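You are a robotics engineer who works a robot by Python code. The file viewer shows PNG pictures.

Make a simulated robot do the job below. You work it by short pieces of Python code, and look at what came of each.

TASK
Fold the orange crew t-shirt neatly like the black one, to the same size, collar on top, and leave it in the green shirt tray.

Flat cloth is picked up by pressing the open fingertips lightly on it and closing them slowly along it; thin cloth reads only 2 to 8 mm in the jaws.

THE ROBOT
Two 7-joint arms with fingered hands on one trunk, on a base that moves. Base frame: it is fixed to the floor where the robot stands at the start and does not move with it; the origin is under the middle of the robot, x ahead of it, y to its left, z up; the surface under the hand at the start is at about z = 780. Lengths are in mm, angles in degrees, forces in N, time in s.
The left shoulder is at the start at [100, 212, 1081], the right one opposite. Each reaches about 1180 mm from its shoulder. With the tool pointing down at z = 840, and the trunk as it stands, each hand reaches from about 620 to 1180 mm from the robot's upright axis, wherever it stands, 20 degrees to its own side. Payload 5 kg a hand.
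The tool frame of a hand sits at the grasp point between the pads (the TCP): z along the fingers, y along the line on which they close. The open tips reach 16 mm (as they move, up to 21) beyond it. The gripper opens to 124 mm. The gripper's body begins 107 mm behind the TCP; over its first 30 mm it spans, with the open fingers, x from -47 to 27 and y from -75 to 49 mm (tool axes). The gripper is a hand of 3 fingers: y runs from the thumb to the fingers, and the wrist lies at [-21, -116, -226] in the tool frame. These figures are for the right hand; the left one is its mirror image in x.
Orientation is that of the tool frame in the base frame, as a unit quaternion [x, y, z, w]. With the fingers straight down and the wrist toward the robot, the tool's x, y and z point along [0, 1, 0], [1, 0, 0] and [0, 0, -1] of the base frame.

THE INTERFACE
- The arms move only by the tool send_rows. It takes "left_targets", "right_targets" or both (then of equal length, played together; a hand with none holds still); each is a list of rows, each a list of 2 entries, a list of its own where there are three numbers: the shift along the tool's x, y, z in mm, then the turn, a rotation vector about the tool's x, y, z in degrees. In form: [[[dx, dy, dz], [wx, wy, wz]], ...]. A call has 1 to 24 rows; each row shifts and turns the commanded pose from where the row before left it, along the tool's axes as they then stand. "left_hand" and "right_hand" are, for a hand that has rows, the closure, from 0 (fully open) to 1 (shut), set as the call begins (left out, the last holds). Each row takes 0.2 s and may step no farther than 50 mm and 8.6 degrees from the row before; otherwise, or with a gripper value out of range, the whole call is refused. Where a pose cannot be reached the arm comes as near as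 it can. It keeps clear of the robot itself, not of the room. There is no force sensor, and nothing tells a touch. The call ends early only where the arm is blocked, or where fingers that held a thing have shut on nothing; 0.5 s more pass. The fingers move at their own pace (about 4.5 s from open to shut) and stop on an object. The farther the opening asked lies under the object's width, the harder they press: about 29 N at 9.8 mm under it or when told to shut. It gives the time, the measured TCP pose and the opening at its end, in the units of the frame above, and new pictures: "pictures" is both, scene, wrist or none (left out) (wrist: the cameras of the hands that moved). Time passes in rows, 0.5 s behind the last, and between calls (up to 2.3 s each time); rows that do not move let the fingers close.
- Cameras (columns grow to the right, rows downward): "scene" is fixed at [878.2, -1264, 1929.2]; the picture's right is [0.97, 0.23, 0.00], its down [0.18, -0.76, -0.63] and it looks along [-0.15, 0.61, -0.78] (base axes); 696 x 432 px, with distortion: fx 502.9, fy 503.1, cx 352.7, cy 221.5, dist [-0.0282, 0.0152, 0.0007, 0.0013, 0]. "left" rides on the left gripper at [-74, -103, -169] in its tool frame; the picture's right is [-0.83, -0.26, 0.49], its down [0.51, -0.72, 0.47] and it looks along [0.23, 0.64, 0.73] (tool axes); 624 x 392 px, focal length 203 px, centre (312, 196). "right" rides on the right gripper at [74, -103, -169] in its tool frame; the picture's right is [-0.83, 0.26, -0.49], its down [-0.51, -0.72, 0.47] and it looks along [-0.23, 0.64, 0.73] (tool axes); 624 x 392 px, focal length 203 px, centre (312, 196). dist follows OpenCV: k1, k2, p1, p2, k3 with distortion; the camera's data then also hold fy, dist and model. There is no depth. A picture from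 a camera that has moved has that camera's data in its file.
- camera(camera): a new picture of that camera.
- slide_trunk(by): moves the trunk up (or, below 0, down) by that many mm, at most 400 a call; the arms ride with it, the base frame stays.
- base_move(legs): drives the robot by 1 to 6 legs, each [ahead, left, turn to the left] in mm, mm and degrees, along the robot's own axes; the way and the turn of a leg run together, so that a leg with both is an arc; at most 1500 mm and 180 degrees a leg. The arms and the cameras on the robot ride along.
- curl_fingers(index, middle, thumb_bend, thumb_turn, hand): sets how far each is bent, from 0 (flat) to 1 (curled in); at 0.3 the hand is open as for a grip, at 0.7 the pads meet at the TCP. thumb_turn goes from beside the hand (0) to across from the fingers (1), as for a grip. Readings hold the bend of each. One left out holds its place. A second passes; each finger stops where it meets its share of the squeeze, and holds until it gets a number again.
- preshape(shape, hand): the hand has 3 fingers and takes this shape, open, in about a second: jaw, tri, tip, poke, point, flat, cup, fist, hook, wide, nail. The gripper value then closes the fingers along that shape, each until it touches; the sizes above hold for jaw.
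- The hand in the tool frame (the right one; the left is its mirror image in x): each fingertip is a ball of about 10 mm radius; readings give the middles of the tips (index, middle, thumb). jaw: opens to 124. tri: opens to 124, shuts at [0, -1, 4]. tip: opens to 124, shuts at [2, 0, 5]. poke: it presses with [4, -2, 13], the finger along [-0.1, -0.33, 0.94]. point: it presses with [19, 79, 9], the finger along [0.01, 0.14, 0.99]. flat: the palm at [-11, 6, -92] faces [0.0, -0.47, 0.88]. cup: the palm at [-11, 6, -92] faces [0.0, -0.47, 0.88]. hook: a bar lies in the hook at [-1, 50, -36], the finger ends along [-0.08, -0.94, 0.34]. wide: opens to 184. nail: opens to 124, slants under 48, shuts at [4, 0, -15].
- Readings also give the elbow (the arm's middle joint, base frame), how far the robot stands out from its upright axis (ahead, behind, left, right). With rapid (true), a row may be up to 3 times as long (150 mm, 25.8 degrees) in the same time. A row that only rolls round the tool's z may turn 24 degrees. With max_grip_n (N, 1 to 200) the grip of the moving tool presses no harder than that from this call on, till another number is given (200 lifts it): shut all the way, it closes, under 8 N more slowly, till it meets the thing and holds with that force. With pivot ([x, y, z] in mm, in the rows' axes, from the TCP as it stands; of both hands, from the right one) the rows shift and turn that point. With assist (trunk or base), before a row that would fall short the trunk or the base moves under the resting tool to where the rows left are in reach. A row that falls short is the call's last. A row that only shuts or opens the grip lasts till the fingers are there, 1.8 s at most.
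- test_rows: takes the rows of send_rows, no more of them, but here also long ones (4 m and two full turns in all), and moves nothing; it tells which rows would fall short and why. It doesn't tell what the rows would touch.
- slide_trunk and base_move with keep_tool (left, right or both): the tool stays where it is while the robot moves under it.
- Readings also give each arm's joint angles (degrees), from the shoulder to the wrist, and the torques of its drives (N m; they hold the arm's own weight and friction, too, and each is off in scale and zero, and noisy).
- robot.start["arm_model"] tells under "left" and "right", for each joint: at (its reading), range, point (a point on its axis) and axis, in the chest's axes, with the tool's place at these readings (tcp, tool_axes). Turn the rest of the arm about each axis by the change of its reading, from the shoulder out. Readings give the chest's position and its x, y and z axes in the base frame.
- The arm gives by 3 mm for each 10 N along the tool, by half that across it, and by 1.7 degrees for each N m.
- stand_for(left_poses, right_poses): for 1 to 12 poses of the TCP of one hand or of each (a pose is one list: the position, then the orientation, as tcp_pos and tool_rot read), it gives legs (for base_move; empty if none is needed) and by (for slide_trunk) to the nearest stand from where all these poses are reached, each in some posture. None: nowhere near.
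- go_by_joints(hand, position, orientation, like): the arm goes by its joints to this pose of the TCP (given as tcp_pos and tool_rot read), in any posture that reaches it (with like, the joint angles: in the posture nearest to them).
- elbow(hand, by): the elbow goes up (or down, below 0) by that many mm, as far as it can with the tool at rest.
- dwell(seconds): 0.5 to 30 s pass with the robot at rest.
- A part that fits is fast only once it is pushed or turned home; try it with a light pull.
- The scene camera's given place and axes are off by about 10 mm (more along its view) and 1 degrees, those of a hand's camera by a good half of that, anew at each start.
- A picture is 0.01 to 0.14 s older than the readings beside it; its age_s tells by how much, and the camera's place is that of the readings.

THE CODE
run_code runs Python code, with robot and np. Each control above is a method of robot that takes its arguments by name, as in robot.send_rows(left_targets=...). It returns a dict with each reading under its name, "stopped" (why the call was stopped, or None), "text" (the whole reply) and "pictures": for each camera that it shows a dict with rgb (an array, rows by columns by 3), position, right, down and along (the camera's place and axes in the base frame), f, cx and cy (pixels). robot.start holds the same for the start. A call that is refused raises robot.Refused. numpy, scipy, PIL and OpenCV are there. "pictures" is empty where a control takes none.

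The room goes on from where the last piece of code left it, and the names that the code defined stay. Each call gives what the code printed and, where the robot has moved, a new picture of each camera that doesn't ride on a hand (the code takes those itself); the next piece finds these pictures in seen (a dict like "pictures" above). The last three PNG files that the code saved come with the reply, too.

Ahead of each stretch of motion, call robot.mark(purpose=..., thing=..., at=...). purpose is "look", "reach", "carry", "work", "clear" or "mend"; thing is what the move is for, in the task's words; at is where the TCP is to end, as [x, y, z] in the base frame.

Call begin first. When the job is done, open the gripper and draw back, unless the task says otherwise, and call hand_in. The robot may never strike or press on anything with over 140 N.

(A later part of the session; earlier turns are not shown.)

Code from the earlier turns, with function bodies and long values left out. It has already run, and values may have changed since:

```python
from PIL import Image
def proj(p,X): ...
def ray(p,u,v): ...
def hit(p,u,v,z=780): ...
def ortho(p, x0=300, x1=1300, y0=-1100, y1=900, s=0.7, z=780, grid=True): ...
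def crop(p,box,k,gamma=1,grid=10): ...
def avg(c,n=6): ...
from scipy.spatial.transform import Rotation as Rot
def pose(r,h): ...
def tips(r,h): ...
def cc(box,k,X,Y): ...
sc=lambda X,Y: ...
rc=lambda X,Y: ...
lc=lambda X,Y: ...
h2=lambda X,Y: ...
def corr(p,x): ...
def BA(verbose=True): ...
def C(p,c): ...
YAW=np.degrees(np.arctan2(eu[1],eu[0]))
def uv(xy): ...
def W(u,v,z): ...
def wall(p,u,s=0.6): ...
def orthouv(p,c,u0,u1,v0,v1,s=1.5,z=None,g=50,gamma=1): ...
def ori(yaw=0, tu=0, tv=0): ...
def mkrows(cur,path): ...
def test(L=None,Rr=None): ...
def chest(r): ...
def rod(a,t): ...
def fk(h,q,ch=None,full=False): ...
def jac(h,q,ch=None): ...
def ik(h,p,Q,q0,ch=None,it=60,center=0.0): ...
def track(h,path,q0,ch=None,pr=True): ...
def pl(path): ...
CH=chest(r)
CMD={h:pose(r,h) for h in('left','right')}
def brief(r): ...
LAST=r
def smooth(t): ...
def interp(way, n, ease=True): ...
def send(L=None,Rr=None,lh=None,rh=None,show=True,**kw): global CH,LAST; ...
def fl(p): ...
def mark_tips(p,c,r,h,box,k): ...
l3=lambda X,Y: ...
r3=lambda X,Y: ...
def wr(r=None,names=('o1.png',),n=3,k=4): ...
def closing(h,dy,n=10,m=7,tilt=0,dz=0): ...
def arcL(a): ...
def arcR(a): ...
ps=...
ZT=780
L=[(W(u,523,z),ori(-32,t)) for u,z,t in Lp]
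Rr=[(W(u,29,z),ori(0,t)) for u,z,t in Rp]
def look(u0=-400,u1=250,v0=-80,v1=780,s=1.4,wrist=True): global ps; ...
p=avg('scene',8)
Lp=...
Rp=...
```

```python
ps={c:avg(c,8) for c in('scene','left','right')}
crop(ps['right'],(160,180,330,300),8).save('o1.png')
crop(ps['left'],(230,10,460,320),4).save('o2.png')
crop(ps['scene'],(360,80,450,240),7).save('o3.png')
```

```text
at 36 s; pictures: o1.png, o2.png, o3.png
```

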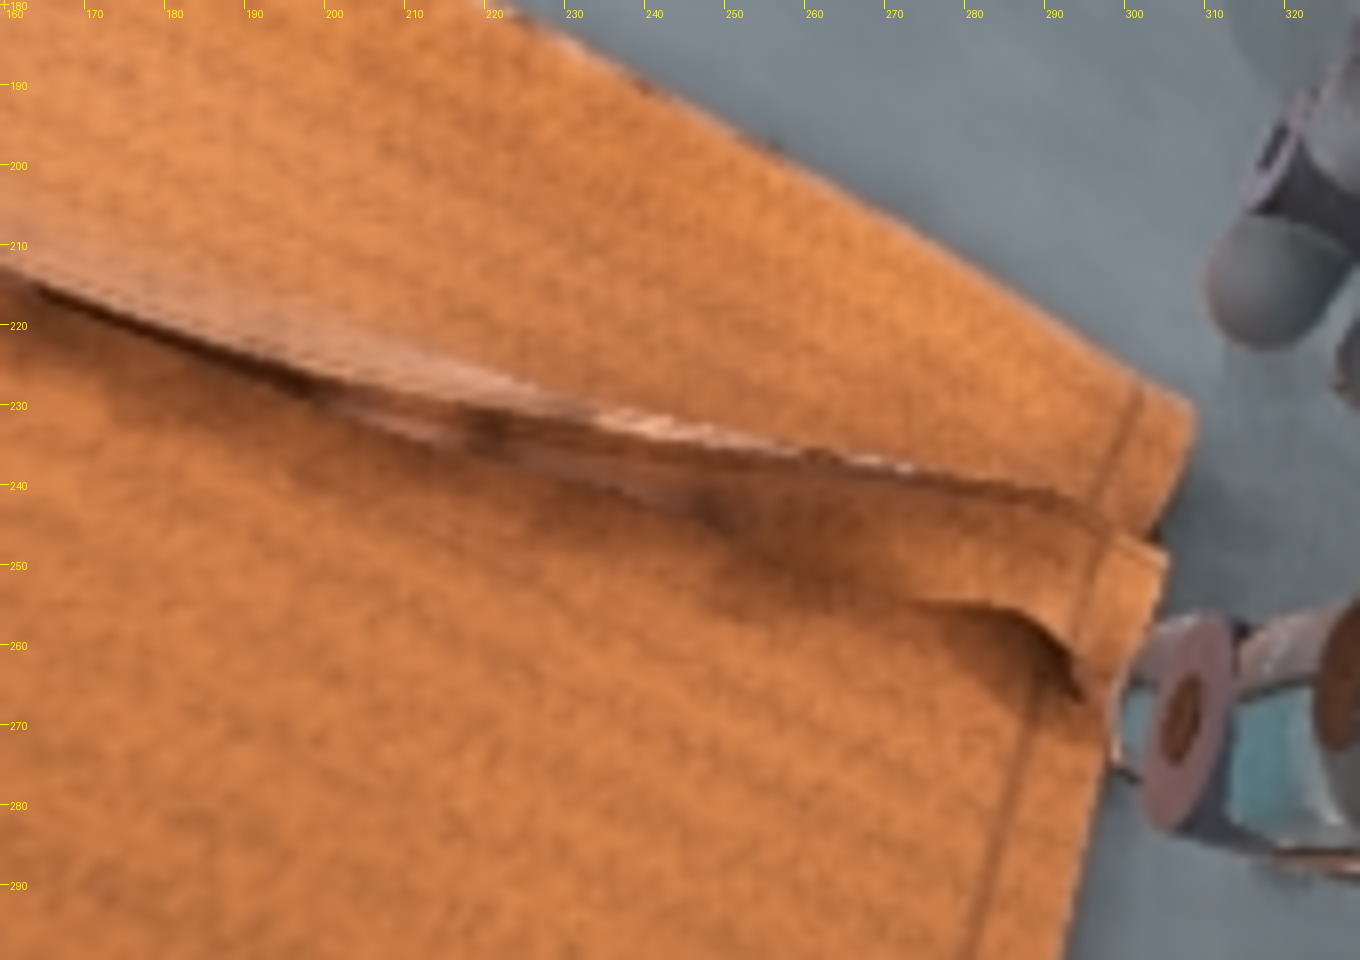

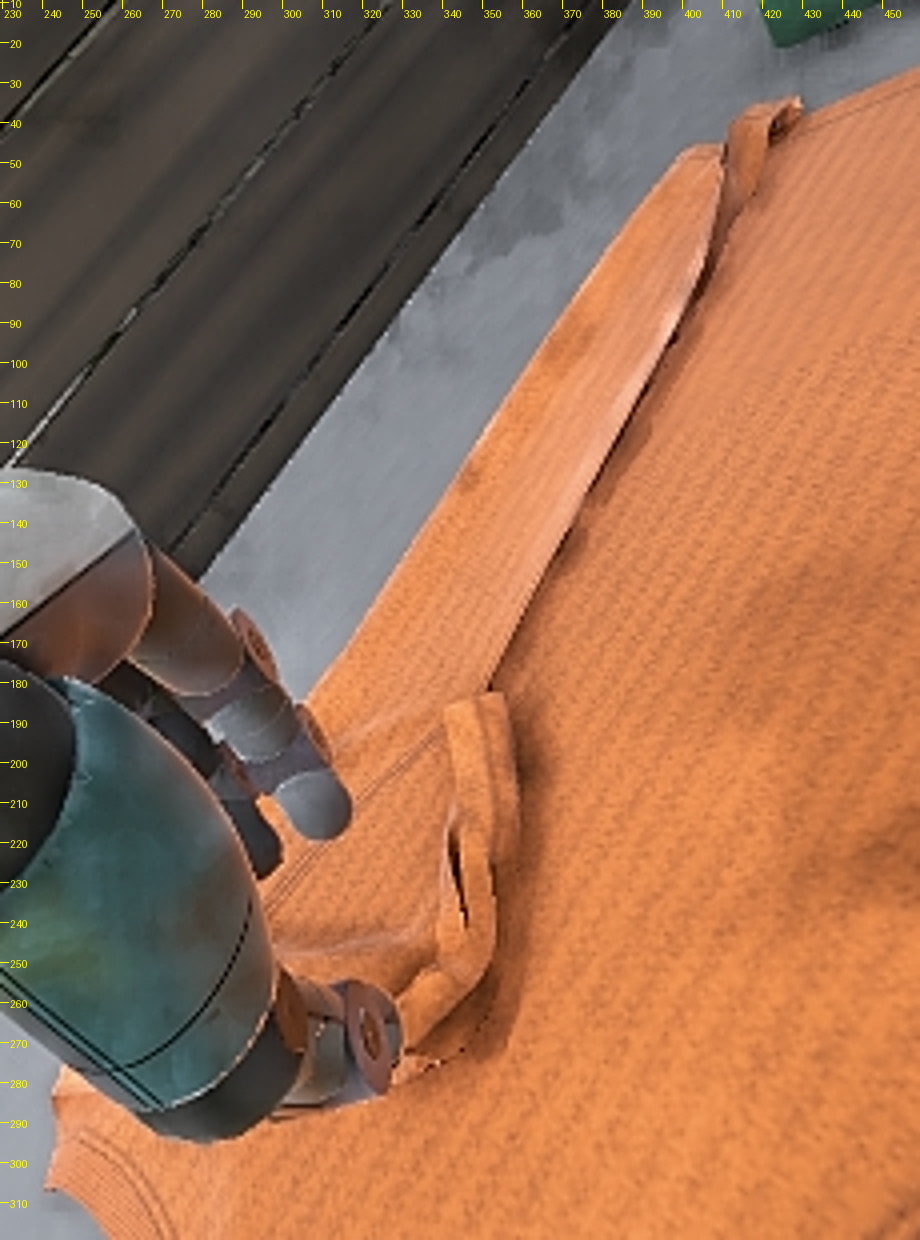

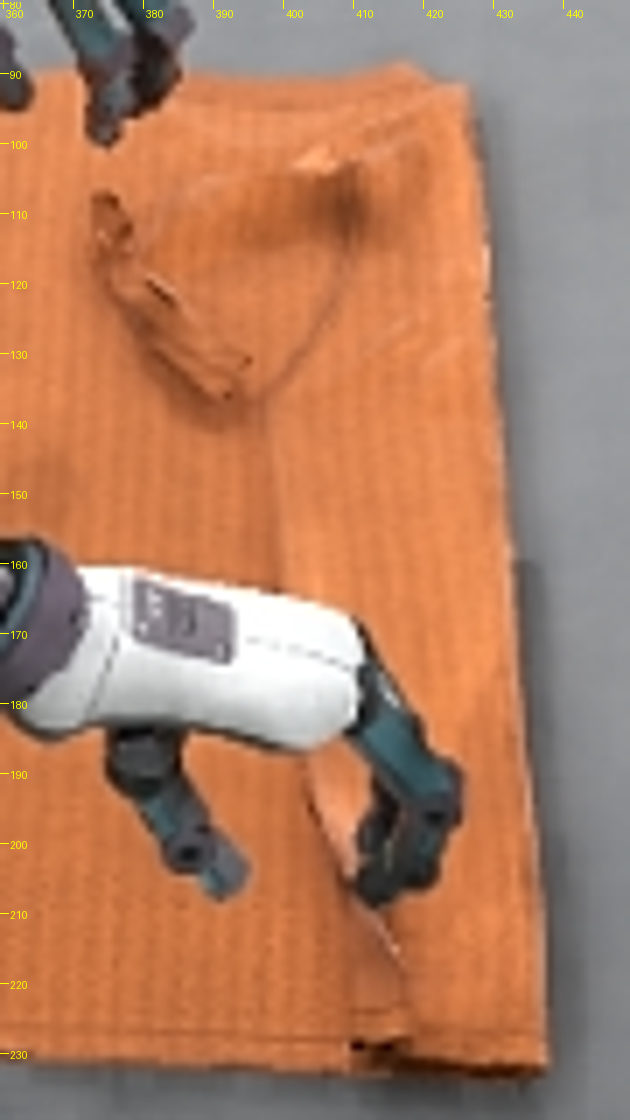

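```python
def tri(lst):
    A=np.zeros((3,3));b=np.zeros(3)
    for p,c,u,v in lst:
        q=C(p,c); d=ray(q,u,v); M=np.eye(3)-np.outer(d,d); A+=M;b+=M@q['position']
    X=np.linalg.solve(A,b); print(uv(X).round(),round(X[2]-ZT),[ (proj(C(p,c),X)-[u,v]).round(1) for p,c,u,v in lst]); return X
tri([(ps['right'],'right',305.7,249),(ps['scene'],'scene',417.7,227)])
tri([(ps['right'],'right',309,230.5),(ps['scene'],'scene',438,231)])
tri([(ps['right'],'right',294.5,267),(ps['scene'],'scene',410,228)])
a=orthouv(ps['right'],'right',-50,200,-50,300,s=3,z=775+6);b=orthouv(ps['left'],'left',-150,200,350,700,s=3,z=785+6)
Image.fromarray(np.hstack([a,b])).save('o1.png')
def chest_at(dx,dy,dh=0,base=(5.3,2.6)):
    t,R=CH; Rz=Rot.from_euler('z',dh,degrees=True).as_matrix(); b=np.array([*base,0])
    return b+Rz@(t-b)+np.array([dx,dy,0]),Rz@R
ql=LAST['left_joint angles'];qr=LAST['right_joint angles']
for dx,dy in [(-170,0),(-210,0),(-170,-100)]:
    ch=chest_at(dx,dy); print('---',dx,dy)
    for yw in (0,30):
        track('left',[(W(-325,505,860),ori(yw)),(W(-325,505,800),ori(yw)),(W(-150,505,975),ori(yw,-12)),(W(20,505,815),ori(yw,-30))],ql,ch)
    track('right',[(W(-225,25,790),ori()),(W(-150,25,860),ori(0,-15)),(W(-85,25,800),ori(0,-35))],qr,ch)
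```

```text
[66. 10.] 28 [array([0. , 0.5]), array([ 0.2, -0.2])]
[122.   7.] 14 [array([-0.1, -1.8]), array([-0.8,  0.7])]
[43. 16.] 13 [array([ 0. , -1.2]), array([-0.5,  0.3])]
--- -170 0
left [-325.  505.] 860 q [111.  47. -94. 140.  40. -96. 102.] err 0.0 marg 4 elbow [ 261.  536. 1111.]
left [-325.  505.] 800 q [100.  47. -91. 138.  31. -96.  98.] err 0.0 marg 6 elbow [ 241.  536. 1044.]
left [-150.  505.] 975 q [123.  44. -87. 111.  69. -87.  76.] err 0.0 marg 28 elbow [ 281.  519. 1190.]
left [ 20. 505.] 815 q [111.  26. -83.  62.  75. -82.  44.] err 0.0 marg 33 elbow [ 351.  391. 1096.]
left [-325.  505.] 860 q [ 125.   36. -108.  136.   57. -105.  139.] err 0.0 marg 8 elbow [ 322.  462. 1192.]
left [-325.  505.] 800 q [ 115.   36. -107.  133.   48. -107.  137.] err 0.0 marg 8 elbow [ 317.  465. 1121.]
left [-150.  505.] 975 q [ 134.   36. -100.  107.   75.  -98.  106.] err 0.0 marg 17 elbow [ 311.  468. 1256.]
left [ 20. 505.] 815 q [116.  20. -94.  56.  75. -92.  71.] err 0.0 marg 23 elbow [ 373.  339. 1129.]
right [-225.   25.] 790 q [ 74.  68. -52. 110.  52. -56.  34.] err 0.0 marg 34 elbow [  69. -644. 1038.]
right [-150.   25.] 860 q [101.  57. -70.  92.  70. -73.  25.] err 0.0 marg 42 elbow [ 188. -595. 1087.]
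right [-85.  25.] 800 q [108.  38. -81.  58.  80. -84.  11.] err 0.0 marg 31 elbow [ 304. -477. 1091.]
--- -210 0
left [-325.  505.] 860 q [110.  46. -92. 135.  41. -93.  97.] err 0.0 marg 9 elbow [ 221.  534. 1106.]
left [-325.  505.] 800 q [100.  46. -89. 133.  32. -93.  95.] err 0.0 marg 11 elbow [ 205.  532. 1045.]
left [-150.  505.] 975 q [123.  42. -86. 105.  68. -86.  72.] err 0.0 marg 29 elbow [ 254.  504. 1186.]
left [ 20. 505.] 815 q [110.  20. -80.  49.  74. -82.  38.] err 0.0 marg 33 elbow [ 327.  344. 1093.]
left [-325.  505.] 860 q [ 124.   36. -106.  131.   56. -104.  133.] err 0.0 marg 11 elbow [ 280.  466. 1185.]
left [-325.  505.] 800 q [ 115.   36. -104.  128.   47. -105.  132.] err 0.0 marg 10 elbow [ 275.  467. 1118.]
left [-150.  505.] 975 q [133.  34. -99. 100.  74. -97. 101.] err 0.0 marg 18 elbow [ 281.  453. 1249.]
left [ 20. 505.] 815 q [114.  13. -90.  42.  71. -92.  63.] err 0.0 marg 23 elbow [ 343.  286. 1116.]
right [-225.   25.] 790 q [ 78.  64. -54. 104.  54. -57.  31.] err 0.0 marg 40 elbow [  59. -628. 1026.]
right [-150.   25.] 860 q [103.  53. -70.  84.  70. -73.  21.] err 0.0 marg 42 elbow [ 177. -572. 1085.]
right [-85.  25.] 800 q [109.  31. -78.  44.  78. -84.   4.] err 0.0 marg 31 elbow [ 293. -427. 1088.]
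--- -170 -100
left [-325.  505.] 860 q [ 98.  63. -80. 143.  38. -90.  87.] err 0.0 marg 1 elbow [ 146.  520. 1081.]
left [-325.  505.] 800 q [ 88.  62. -79. 140.  29. -87.  87.] err 0.0 marg 4 elbow [ 132.  516. 1040.]
left [-150.  505.] 975 q [120.  54. -82. 112.  69. -86.  66.] err 0.0 marg 29 elbow [ 221.  480. 1171.]
left [ 20. 505.] 815 q [110.  33. -81.  62.  76. -82.  37.] err 0.0 marg 33 elbow [ 326.  342. 1095.]
left [-325.  505.] 860 q [ 118.   53. -101.  140.   48. -105.  125.] err 0.0 marg 4 elbow [ 231.  470. 1148.]
left [-325.  505.] 800 q [ 106.   52.  -98.  137.   38. -105.  123.] err 0.0 marg 7 elbow [ 220.  469. 1086.]
left [-150.  505.] 975 q [131.  47. -97. 110.  71. -98.  97.] err 0.0 marg 17 elbow [ 259.  440. 1229.]
left [ 20. 505.] 815 q [115.  27. -93.  58.  73. -91.  66.] err 0.0 marg 24 elbow [ 351.  300. 1126.]
right [-225.   25.] 790 q [ 79.  60. -58. 114.  45. -64.  44.] err 0.0 marg 30 elbow [ 121. -712. 1012.]
right [-150.   25.] 860 q [105.  51. -75.  95.  67. -75.  35.] err 0.0 marg 40 elbow [ 231. -661. 1089.]
right [-85.  25.] 800 q [109.  33. -83.  61.  80. -84.  20.] err 0.0 marg 31 elbow [ 326. -541. 1091.]
at 36 s; pictures: o1.png
```

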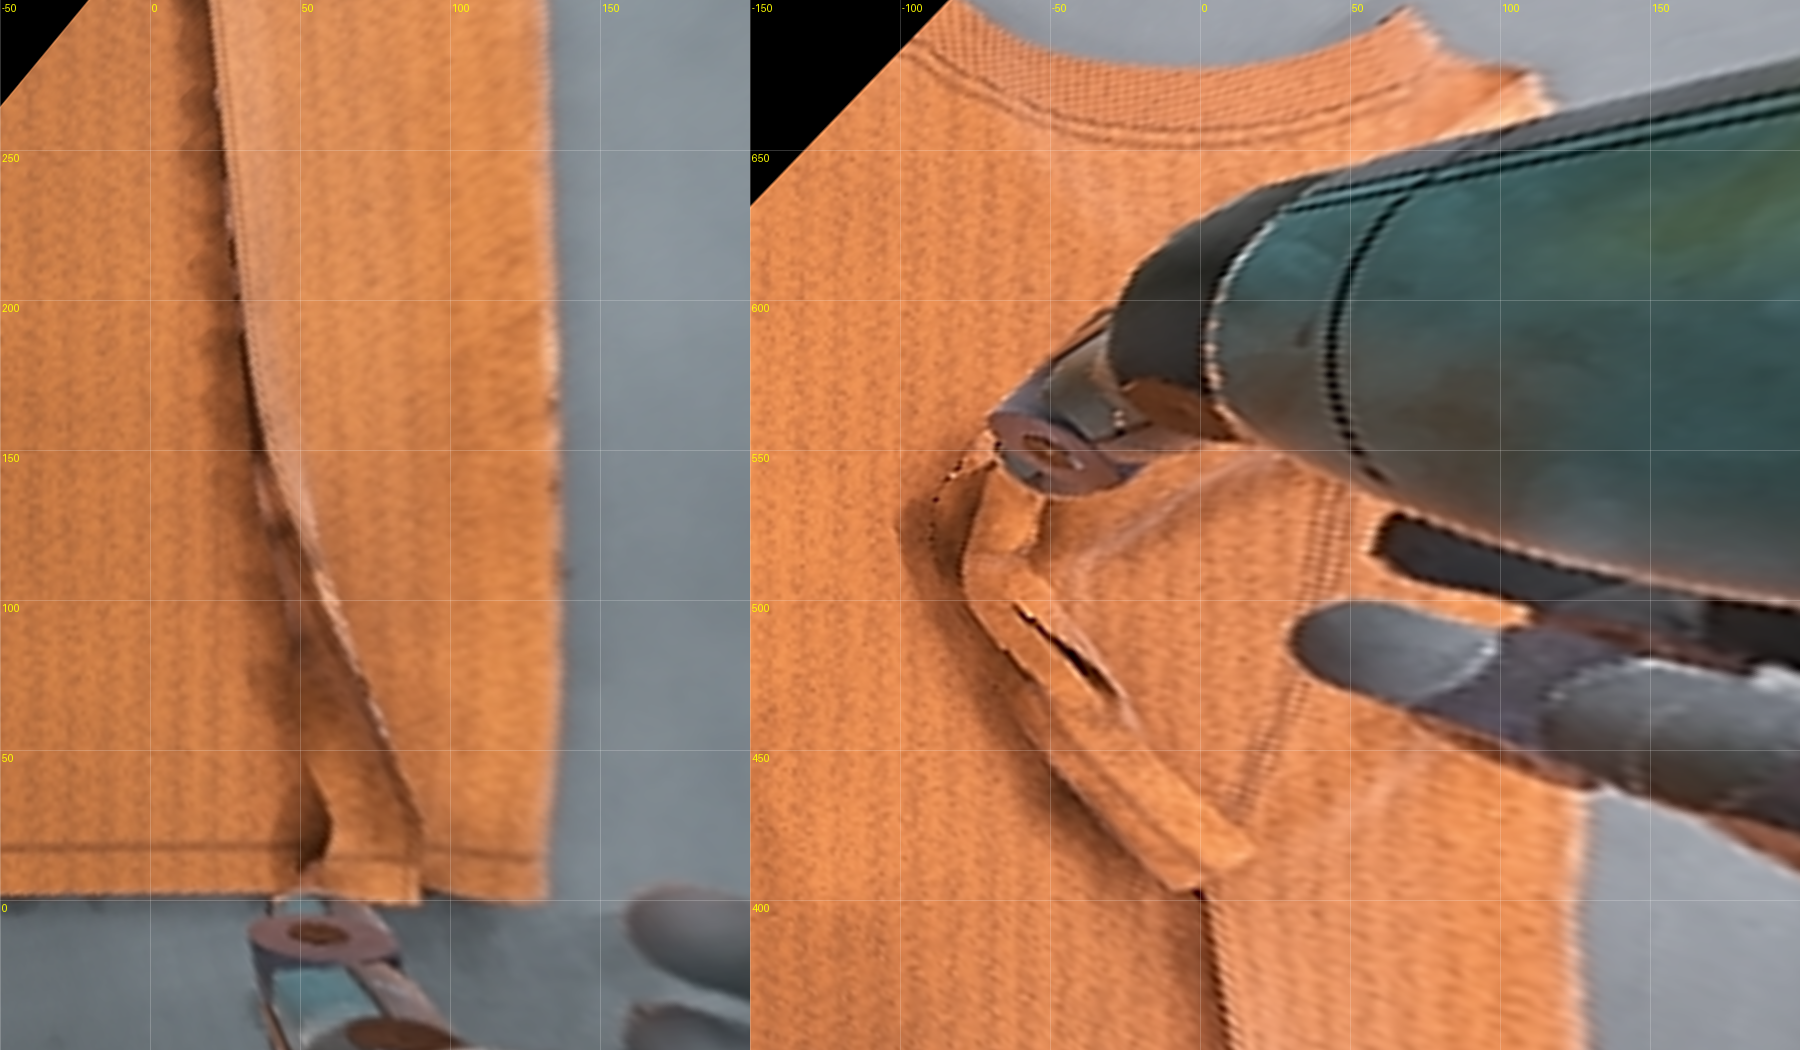

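```python
robot.mark(purpose='mend',thing='orange t-shirt: brush the curled hem corner flat',at=fl(W(-45,30,850)))
Rp=[(38,872,11),(55,855,6),(64,832,2),(66,812,0),(64,801,0),(57,799,0),(46,799,0),(33,799,0),(18,799,0),(2,799,0),(-14,800,0),(-28,803,0),(-38,815,0),(-43,835,0),(-45,850,0)]
Rr=[(W(u,30,z),ori(0,t)) for u,z,t in Rp]
L=interp([CMD['left'],(W(-110,500,890),ori(12,0))],len(Rr))
t=test(L,Rr)
if 'short' not in t['text']:
    r=send(L,Rr); look(); P4=ps; S4=r
```

```text
every row is in reach
left fingertips at the last pose, as now bent (base frame): [[627.0, 121.0, 883.0], [618.0, 144.0, 883.0], [566.0, 107.0, 885.0]]
right fingertips at the last pose, as now bent (base frame): [[760.0, -324.0, 845.0], [764.0, -347.0, 845.0], [701.0, -341.0, 847.0]]
left uvz [-109.4  500.6] 887.3 dev [ 0.6  0.6 -2.7] 0.3 w 41.9 bend [0.57, 0.57, 0.56, 1.0] 
   tips [[-8.8, 30.5, 4.4], [16.2, 29.7, 4.6], [-0.3, -31.1, 2.7]] 
   q [84.7, 41.6, -59.9, 135.5, 32.5, -115.2, 87.8] tq [28.9, 6.8, 13.93, 6.24, -1.22, 0.11, 0.27] elb [397.1, 506.0, 963.0]
right uvz [-44.9  30.2] 850.3 dev [0.1 0.2 0.3] 0.3 w 41.7 bend [0.57, 0.57, 0.56, 1.0] 
   tips [[8.2, 29.1, 4.5], [-16.2, 30.2, 5.4], [0.6, -31.2, 3.1]] 
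   q [77.8, 65.2, -49.1, 112.7, 54.2, -64.8, 34.8] tq [30.4, 18.98, 17.04, 3.11, -0.27, 1.03, 0.25] elb [262.9, -634.0, 1036.9]
stopped None t 39.1 chest [66.3, 0.2, 1185.9]
at 39 s; pictures: scene, o1.png, o2.png, o3.png
```

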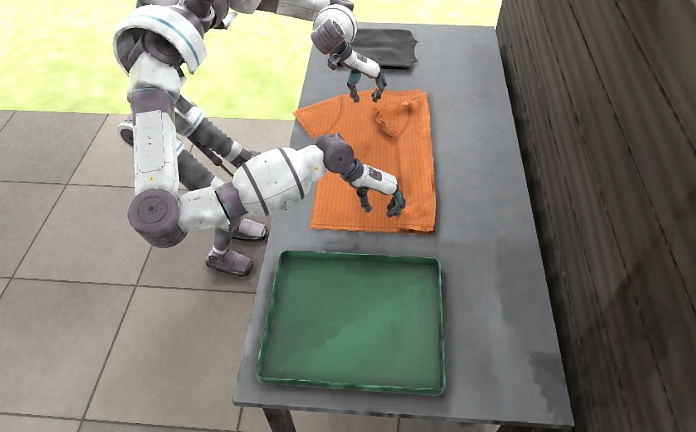

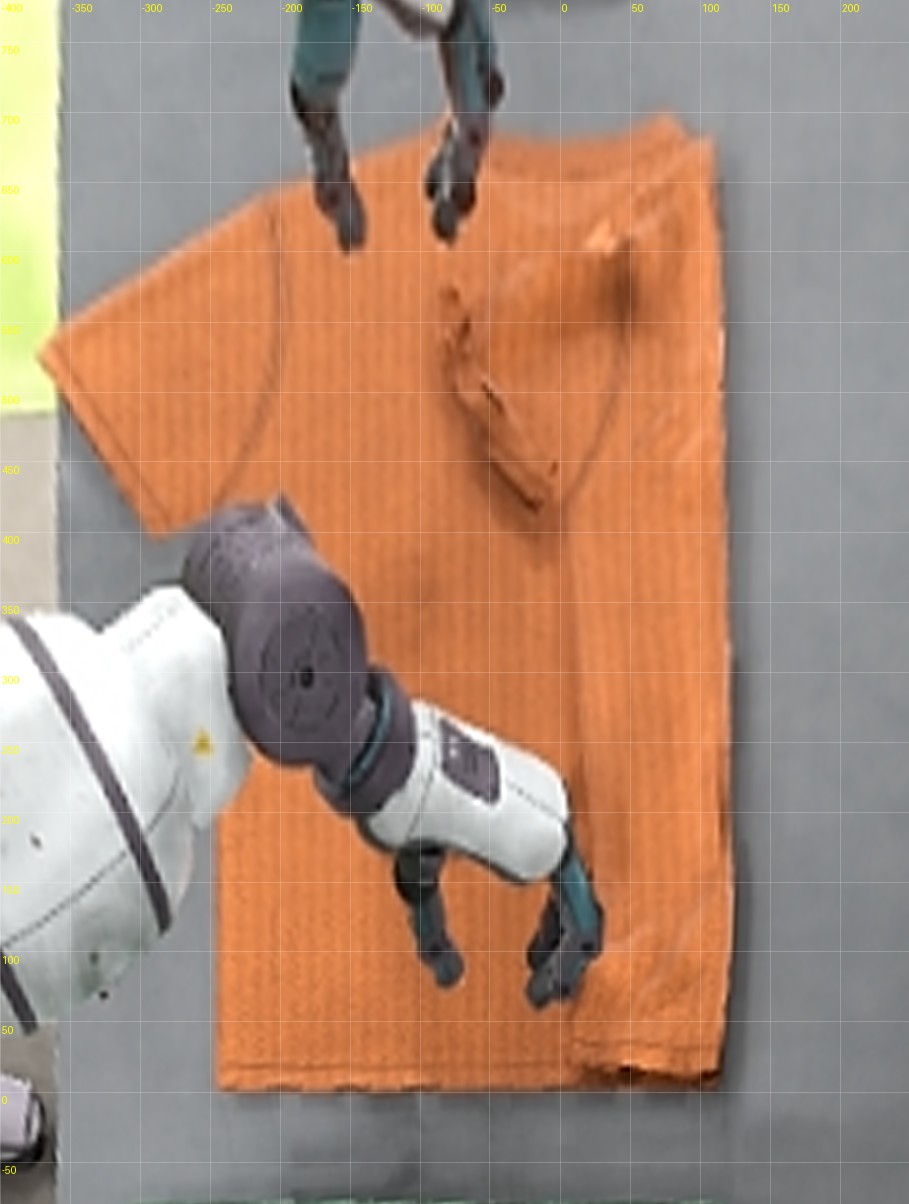

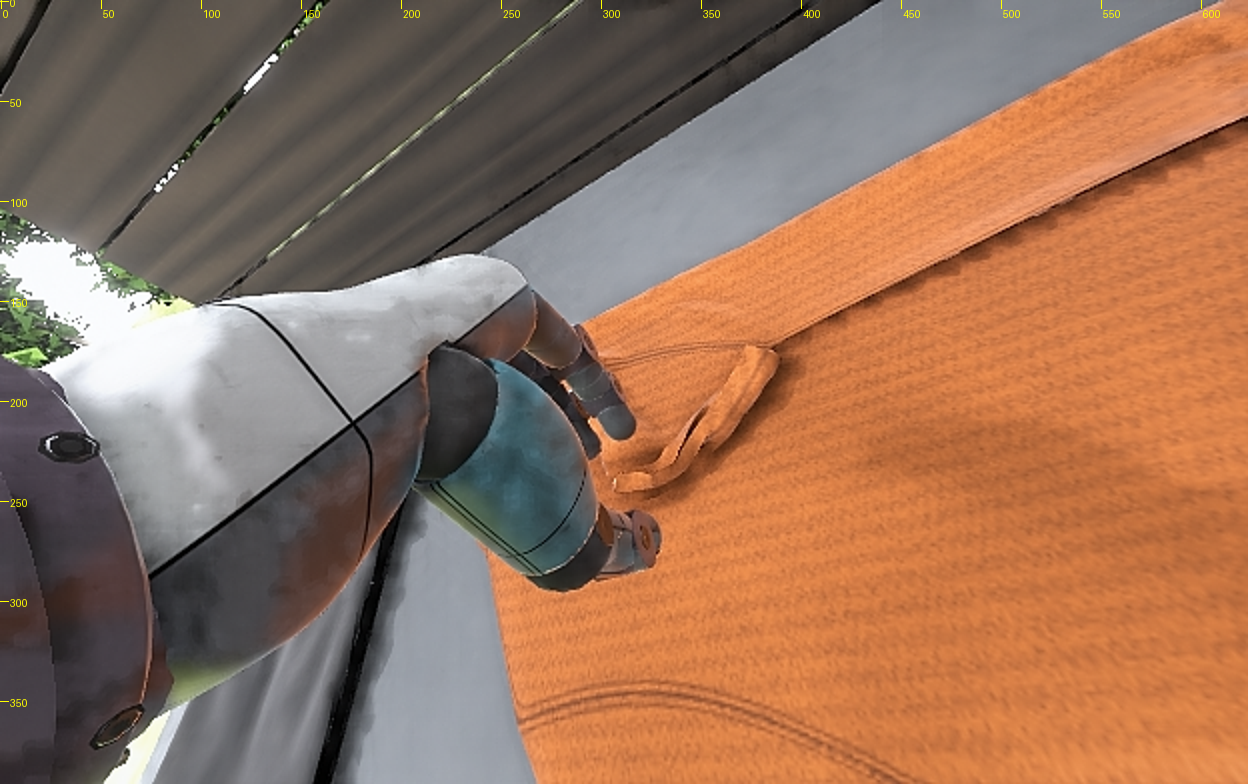

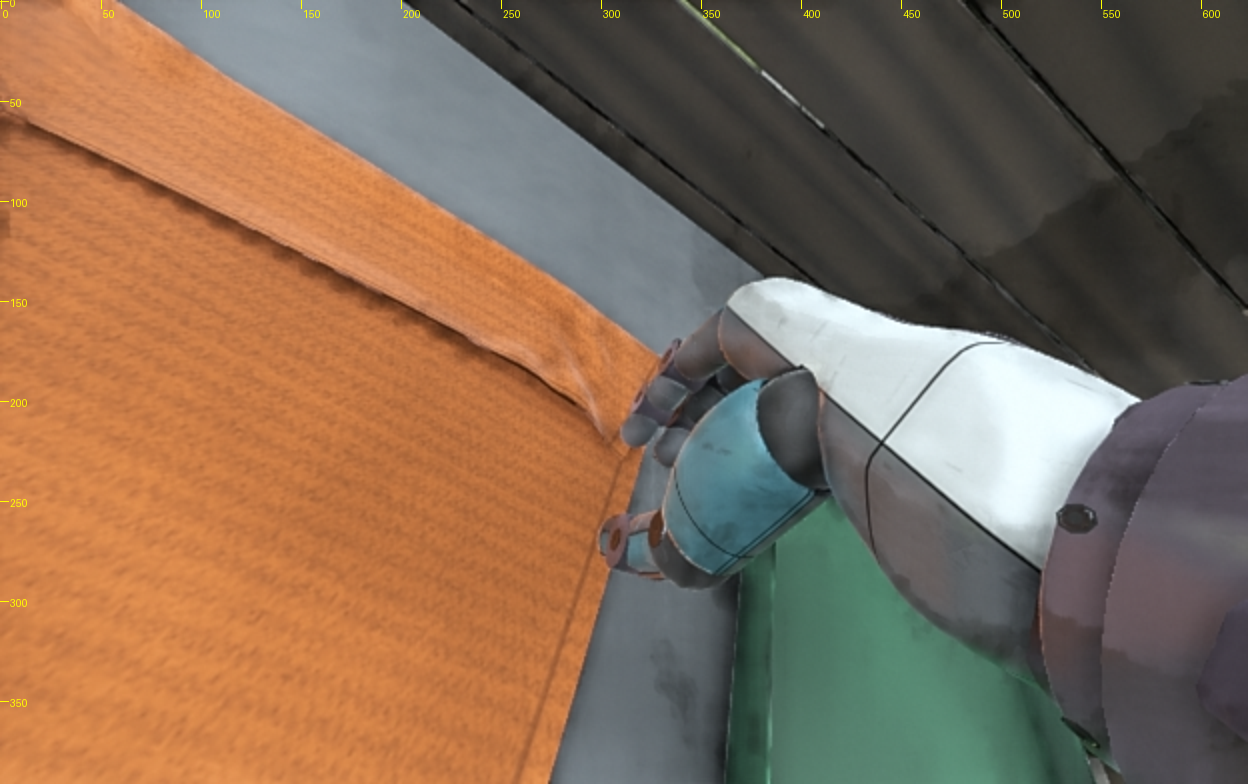

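```python
CH0=CH; B0=np.array([5.3,2.6,0])
def stand(ub,vb,hd,dz=0):
    t,R=CH0; Rz=Rot.from_euler('z',hd+YAW+0.1,degrees=True).as_matrix()
    Ry=Rot.from_euler('y',-4.9*dz/100,degrees=True).as_matrix()
    return W(ub,vb,0)+Rz@(t-B0+np.array([-17*dz/100,0,0.93*dz])),Rz@Ry@R
print('base now',uv(B0))
def segd(a,b,c,d):
    t=np.linspace(0,1,12)[:,None]; A=a+(b-a)*t; B=c+(d-c)*t
    return np.linalg.norm(A[:,None]-B[None],axis=-1).min()
def clear(ql,qr,ch):
    out=[]
    for h,q in(('left',ql),('right',qr)):
        p,Rt,P_,_=fk(h,q,ch,True); s=-1 if h=='left' else 1
        cam=p+Rt@np.array([74*s,-103,-169]); kn=p+Rt@np.array([0,25,-95])
        out.append([(P_[3],P_[5],65),(P_[5],kn,50),(kn,p,35),(P_[6],cam,25)])
    return min(segd(a,b,c,d)-r1-r2 for a,b,r1 in out[0] for c,d,r2 in out[1])
qn=np.array([100,45,-65,95,50,-70,40.])
def ev2(L,Rr,ch,pr=False):
    a=track('left',L,qn,ch,False); b=track('right',Rr,qn,ch,False)
    s=[(round(max(x[1],y[1])),round(x[2]),round(y[2]),round(clear(x[0],y[0],ch)),round(min(x[3][2],y[3][2]))) for x,y in zip(a,b)]
    if pr:
        for x,y in zip(a,b): print('   ',x[0].round(),y[0].round())
    return s
def ph3(u,yaw,tilt): return [(W(u,20,795),ori(yaw)),(W(u,345,1110),ori(yaw,0,-tilt/2)),(W(u,630,810),ori(yaw,0,-tilt))]
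for st in [(-720,330,0),(-760,330,0),(-720,450,-9),(-720,450,-25),(-720,250,15)]:
    ch=stand(*st); print('== stand',st,'(err,margL,margR,clear,elbowz)')
    print(' Lfar -80/+80',ev2(ph3(90,-80,30),ph3(-130,80,20),ch))
    print(' Rfar -80/+80',ev2(ph3(-130,-80,30),ph3(90,80,20),ch))
    print(' Lfar -80/-65',ev2(ph3(90,-80,30),ph3(-130,-65,10),ch))
    for yw in(90,70):
        print(' grabA',yw,ev2([(W(80,360,800),ori(-90)),(W(80,500,1170),ori(-90))],[(W(-120,360,800),ori(-yw)),(W(-120,500,1170),ori(-yw))],ch))
        print(' grabG',yw,ev2([(W(-120,360,800),ori(yw)),(W(-120,500,1170),ori(yw))],[(W(80,360,800),ori(90)),(W(80,500,1170),ori(90))],ch))
```

```text
base now [-710.57583951  476.51776749]
== stand (-720, 330, 0) (err,margL,margR,clear,elbowz)
 Lfar -80/+80 [(0, 20, 32, 84, 1018), (0, 38, 30, 86, 1094), (0, 28, 23, 39, 919)]
 Rfar -80/+80 [(0, 31, 39, 79, 969), (0, 25, 30, 86, 1081), (0, 36, 10, 90, 874)]
 Lfar -80/-65 [(0, 20, 8, 62, 1018), (0, 38, 7, 58, 1094), (23, 28, 0, -15, 919)]
 grabA 90 [(32, 43, 0, 9, 994), (0, 22, 3, -6, 1204)]
 grabG 90 [(30, 0, 45, 8, 992), (0, 0, 31, 2, 1216)]
 grabA 70 [(0, 43, 4, 28, 994), (0, 22, 5, -1, 1204)]
 grabG 70 [(0, 7, 45, 38, 992), (0, 0, 31, 44, 1216)]
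== stand (-760, 330, 0) (err,margL,margR,clear,elbowz)
 Lfar -80/+80 [(0, 15, 38, 84, 1036), (0, 36, 33, 86, 1104), (0, 26, 22, 28, 942)]
 Rfar -80/+80 [(0, 30, 37, 69, 976), (0, 31, 29, 86, 1080), (0, 35, 2, 90, 876)]
 Lfar -80/-65 [(0, 15, 10, 53, 1036), (0, 36, 7, 49, 1104), (23, 26, 0, -34, 942)]
 grabA 90 [(15, 41, 0, 1, 1000), (0, 21, 2, -16, 1213)]
 grabG 90 [(11, 0, 43, 4, 999), (0, 0, 27, 2, 1226)]
 grabA 70 [(0, 41, 10, 16, 1000), (0, 21, 4, -15, 1213)]
 grabG 70 [(0, 11, 43, 26, 999), (0, 1, 27, 30, 1226)]
== stand (-720, 450, -9) (err,margL,margR,clear,elbowz)
 Lfar -80/+80 [(0, 16, 42, 84, 1032), (0, 43, 32, 86, 1092), (0, 37, 26, 77, 881)]
 Rfar -80/+80 [(0, 27, 32, 45, 981), (0, 22, 28, 86, 1096), (0, 31, 13, 90, 858)]
 Lfar -80/-65 [(0, 16, 15, 62, 1034), (0, 43, 7, 58, 1092), (0, 37, 2, 11, 881)]
 grabA 90 [(8, 47, 0, 3, 990), (0, 26, 5, 2, 1194)]
 grabG 90 [(40, 0, 40, -5, 1000), (0, 1, 28, 2, 1218)]
 grabA 70 [(0, 47, 11, 44, 990), (0, 26, 6, 31, 1194)]
 grabG 70 [(2, 0, 40, 11, 1000), (0, 0, 28, 26, 1218)]
== stand (-720, 450, -25) (err,margL,margR,clear,elbowz)
 Lfar -80/+80 [(0, 40, 38, 84, 999), (0, 44, 33, 86, 1090), (0, 36, 9, 76, 875)]
 Rfar -80/+80 [(0, 46, 28, 28, 973), (0, 14, 21, 78, 1116), (171, 9, 0, 185, 1081)]
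 Lfar -80/-65 [(0, 40, 18, 62, 999), (0, 44, 10, 58, 1090), (141, 36, 0, 52, 875)]
 grabA 90 [(0, 51, 6, 2, 1007), (0, 26, 3, 2, 1181)]
 grabG 90 [(69, 0, 21, -34, 1023), (47, 0, 7, -19, 1252)]
 grabA 70 [(0, 51, 12, 44, 1007), (0, 26, 7, 39, 1181)]
 grabG 70 [(21, 0, 21, -9, 1023), (37, 0, 7, -11, 1252)]
== stand (-720, 250, 15) (err,margL,margR,clear,elbowz)
 Lfar -80/+80 [(0, 7, 22, 84, 1033), (0, 34, 26, 86, 1114), (0, 19, 31, 2, 989)]
 Rfar -80/+80 [(0, 23, 47, 84, 970), (0, 34, 31, 86, 1073), (0, 30, 22, 90, 896)]
 Lfar -80/-65 [(0, 7, 4, 49, 1033), (0, 34, 5, 31, 1114), (0, 19, 4, -86, 989)]
 grabA 90 [(45, 37, 0, -21, 1006), (0, 18, 2, -38, 1226)]
 grabG 90 [(0, 2, 49, 2, 991), (0, 3, 32, 2, 1205)]
 grabA 70 [(12, 37, 0, 2, 1006), (0, 18, 4, -42, 1226)]
 grabG 70 [(0, 11, 49, 44, 991), (0, 5, 32, 44, 1205)]
at 39 s; pictures: none, as the robot has not moved
```

```python
import time,itertools
t0=time.time()
def sc_(h,path,ch):
    q=qn; w=99
    for p,Q in path:
        q,e,m,el=ik(h,p,Q,q,ch,it=30,center=.4); w=min(w,m if e<2 else -e)
    return round(w)
for ub,vb,hd,dz in [(-780,250,0,0),(-800,330,0,0),(-800,330,-9,0),(-780,200,0,0),(-780,250,-9,0),(-780,330,0,100),(-760,330,0,150),(-780,480,-9,100),(-800,480,-9,50),(-820,480,-9,0),(-800,560,-20,0),(-780,520,-20,50),(-900,480,-9,0),(-880,400,-9,0)]:
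    ch=stand(ub,vb,hd,dz)
    print((ub,vb,hd,dz),'p2L',[sc_('left',[(W(-328,505 if yw>-30 else 535,800),ori(yw)),(W(20,505,815),ori(yw,-30))],ch) for yw in(15,-20,-56)],
      'p2R',sc_('right',[(W(-225,25,790),ori()),(W(-85,25,800),ori(0,-35))],ch),
      'p3 Lfar',sc_('left',ph3(90,-80,30),ch),sc_('right',ph3(-130,80,15),ch),'Rfar',sc_('left',ph3(-130,-80,30),ch),sc_('right',ph3(90,80,10),ch))
print(time.time()-t0)
```

```text
(-780, 250, 0, 0) p2L [-77, -39, 7] p2R 6 p3 Lfar 18 14 Rfar 31 -157
(-800, 330, 0, 0) p2L [-47, -35, 5] p2R 10 p3 Lfar 5 23 Rfar 29 -9
(-800, 330, -9, 0) p2L [-88, -78, 2] p2R 14 p3 Lfar 24 12 Rfar 32 -229
(-780, 200, 0, 0) p2L [-65, -10, 10] p2R 6 p3 Lfar -15 7 Rfar 27 -219
(-780, 250, -9, 0) p2L [-120, -76, 4] p2R 10 p3 Lfar 20 2 Rfar 30 -227
(-780, 330, 0, 100) p2L [2, 3, 11] p2R 16 p3 Lfar -25 22 Rfar 28 -38
(-760, 330, 0, 150) p2L [5, 7, 14] p2R 19 p3 Lfar -32 22 Rfar 28 -32
(-780, 480, -9, 100) p2L [4, 2, 6] p2R 28 p3 Lfar -1288 29 Rfar 20 -32
(-800, 480, -9, 50) p2L [2, -3, 4] p2R 26 p3 Lfar -1218 29 Rfar 21 -30
(-820, 480, -9, 0) p2L [0, -23, 2] p2R 25 p3 Lfar -1149 28 Rfar 21 -30
(-800, 560, -20, 0) p2L [-6, -48, -36] p2R 30 p3 Lfar -1335 25 Rfar 26 -78
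(-780, 520, -20, 50) p2L [-13, -50, -27] p2R 31 p3 Lfar -1424 21 Rfar 28 -330
(-900, 480, -9, 0) p2L [9, 7, 12] p2R 30 p3 Lfar -1123 23 Rfar 16 -98
(-880, 400, -9, 0) p2L [2, 3, 10] p2R 28 p3 Lfar -1123 15 Rfar 28 -143
1.7492492198944092
at 39 s; pictures: none, as the robot has not moved
```

```python
robot.mark(purpose='reach',thing='orange t-shirt, near sleeve and near hem corner',at=fl(W(-298,529,888)))
r=robot.base_move(legs=[[-195,0,0]]); LAST=r; CH=chest(r)
CMD={h:pose(r,h) for h in('left','right')}; brief(r); print(r['robot x, y, heading'])
look(-420,250,-80,1200,s=1.1); P5=ps; S5=r
```

```text
left uvz [-305.1  529.9] 887.5 dev [0. 0. 0.] 0.0 w 41.9 bend [0.57, 0.57, 0.56, 1.0] 
   tips [[-8.8, 30.5, 4.4], [16.2, 29.7, 4.6], [-0.3, -31.1, 2.7]] 
   q [84.6, 41.5, -59.7, 135.6, 32.5, -115.3, 87.7] tq [28.87, 7.33, 13.77, 5.91, -1.04, 0.05, 0.34] elb [200.0, 505.1, 963.0]
right uvz [-240.1   59.6] 849.3 dev [0. 0. 0.] 0.0 w 41.7 bend [0.57, 0.57, 0.56, 1.0] 
   tips [[8.2, 29.1, 4.5], [-16.2, 30.2, 5.4], [0.6, -31.2, 3.1]] 
   q [77.8, 65.2, -49.2, 112.6, 54.3, -64.8, 34.7] tq [29.96, 19.06, 16.87, 3.23, -0.25, 1.01, 0.22] elb [63.9, -634.9, 1036.1]
stopped None t 41.4 chest [-130.7, -0.1, 1185.7]
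[-198.3, -0.6, -0.2]
at 41 s; pictures: scene, o1.png, o2.png, o3.png
```

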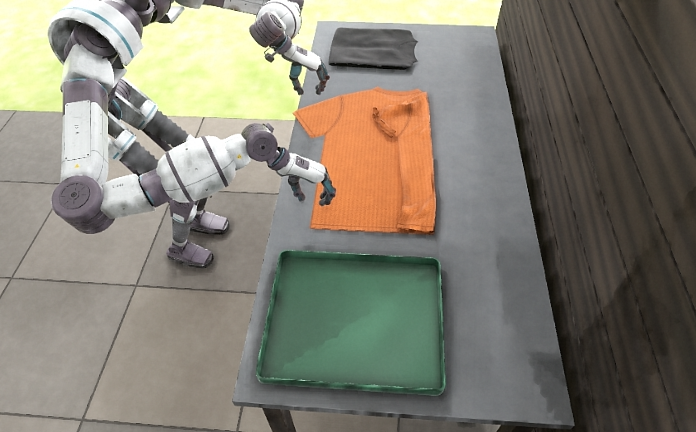

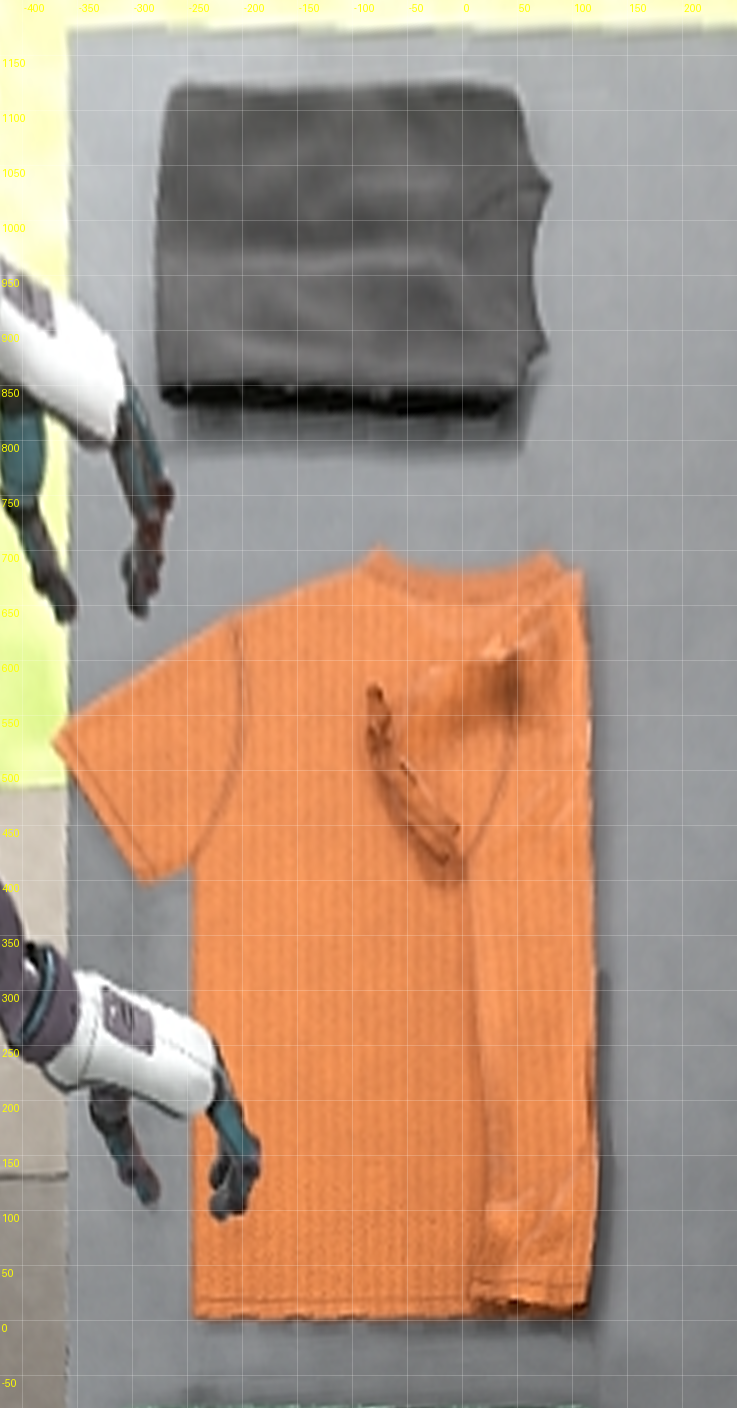

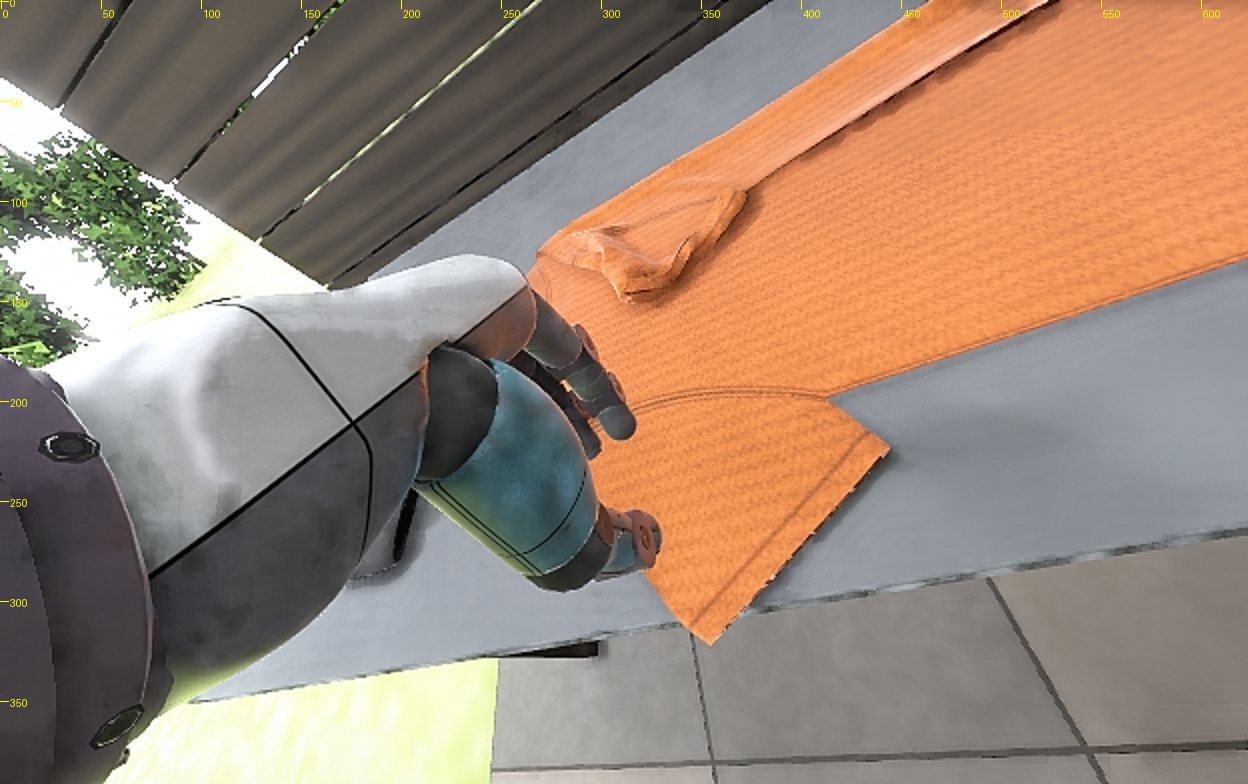

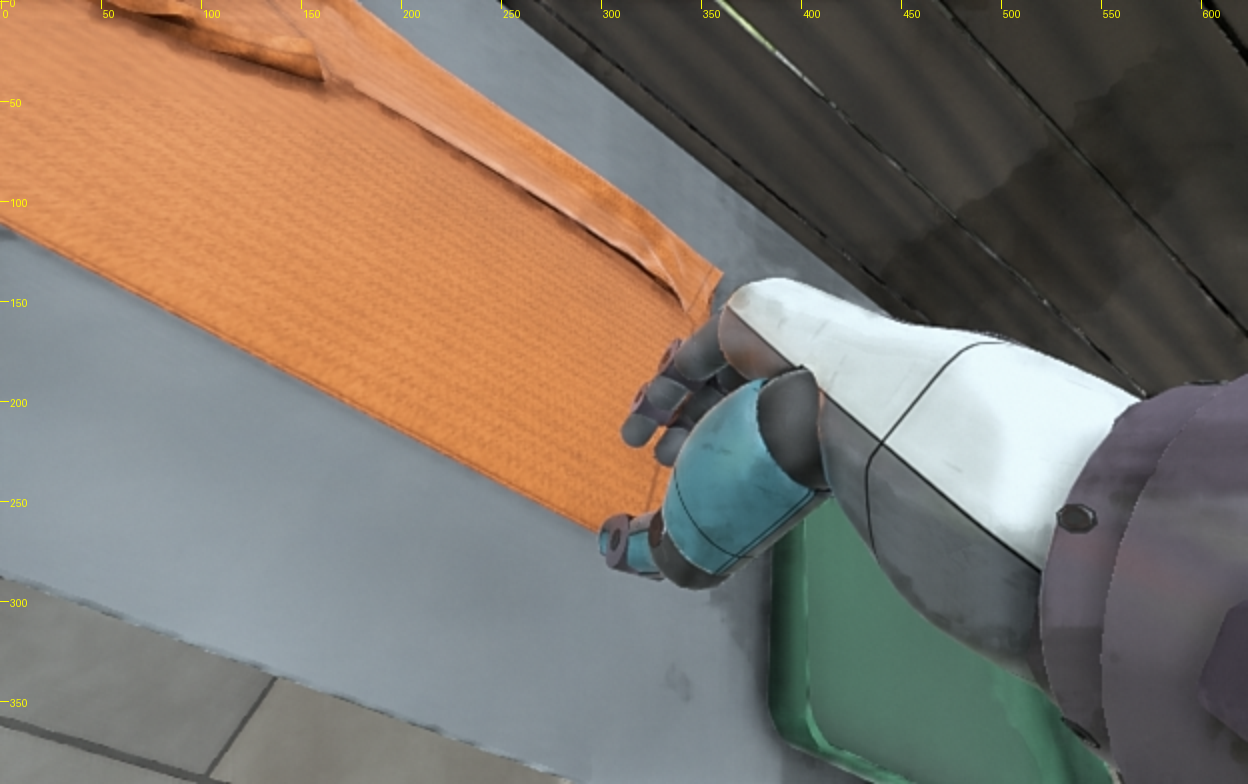

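```python
a=orthouv(P4['left'],'left',-350,150,650,1250,s=1.4,z=785,gamma=.7);b=orthouv(P5['scene'],'scene',-350,150,650,1250,s=1.4,z=780,gamma=.7)
Image.fromarray(np.hstack([a,b])).save('o1.png')
a=orthouv(P5['left'],'left',-420,-120,350,650,s=2.6,z=787);b=orthouv(P5['right'],'right',-400,-100,-80,220,s=2.6,z=777)
Image.fromarray(np.hstack([a,b])).save('o2.png')
crop(P4['left'],(50,240,270,392),6,gamma=.6).save('o3.png')
for p,c in((P4['left'],'left'),(P5['scene'],'scene')): q=C(p,c)['position']; print(uv(q),q[2])
```

```text
[-198.55456065  409.0474881 ] 1053.7315229547064
[ -51.25234233 -903.83541463] 1922.5237878505782
at 41 s; pictures: o1.png, o2.png, o3.png
```

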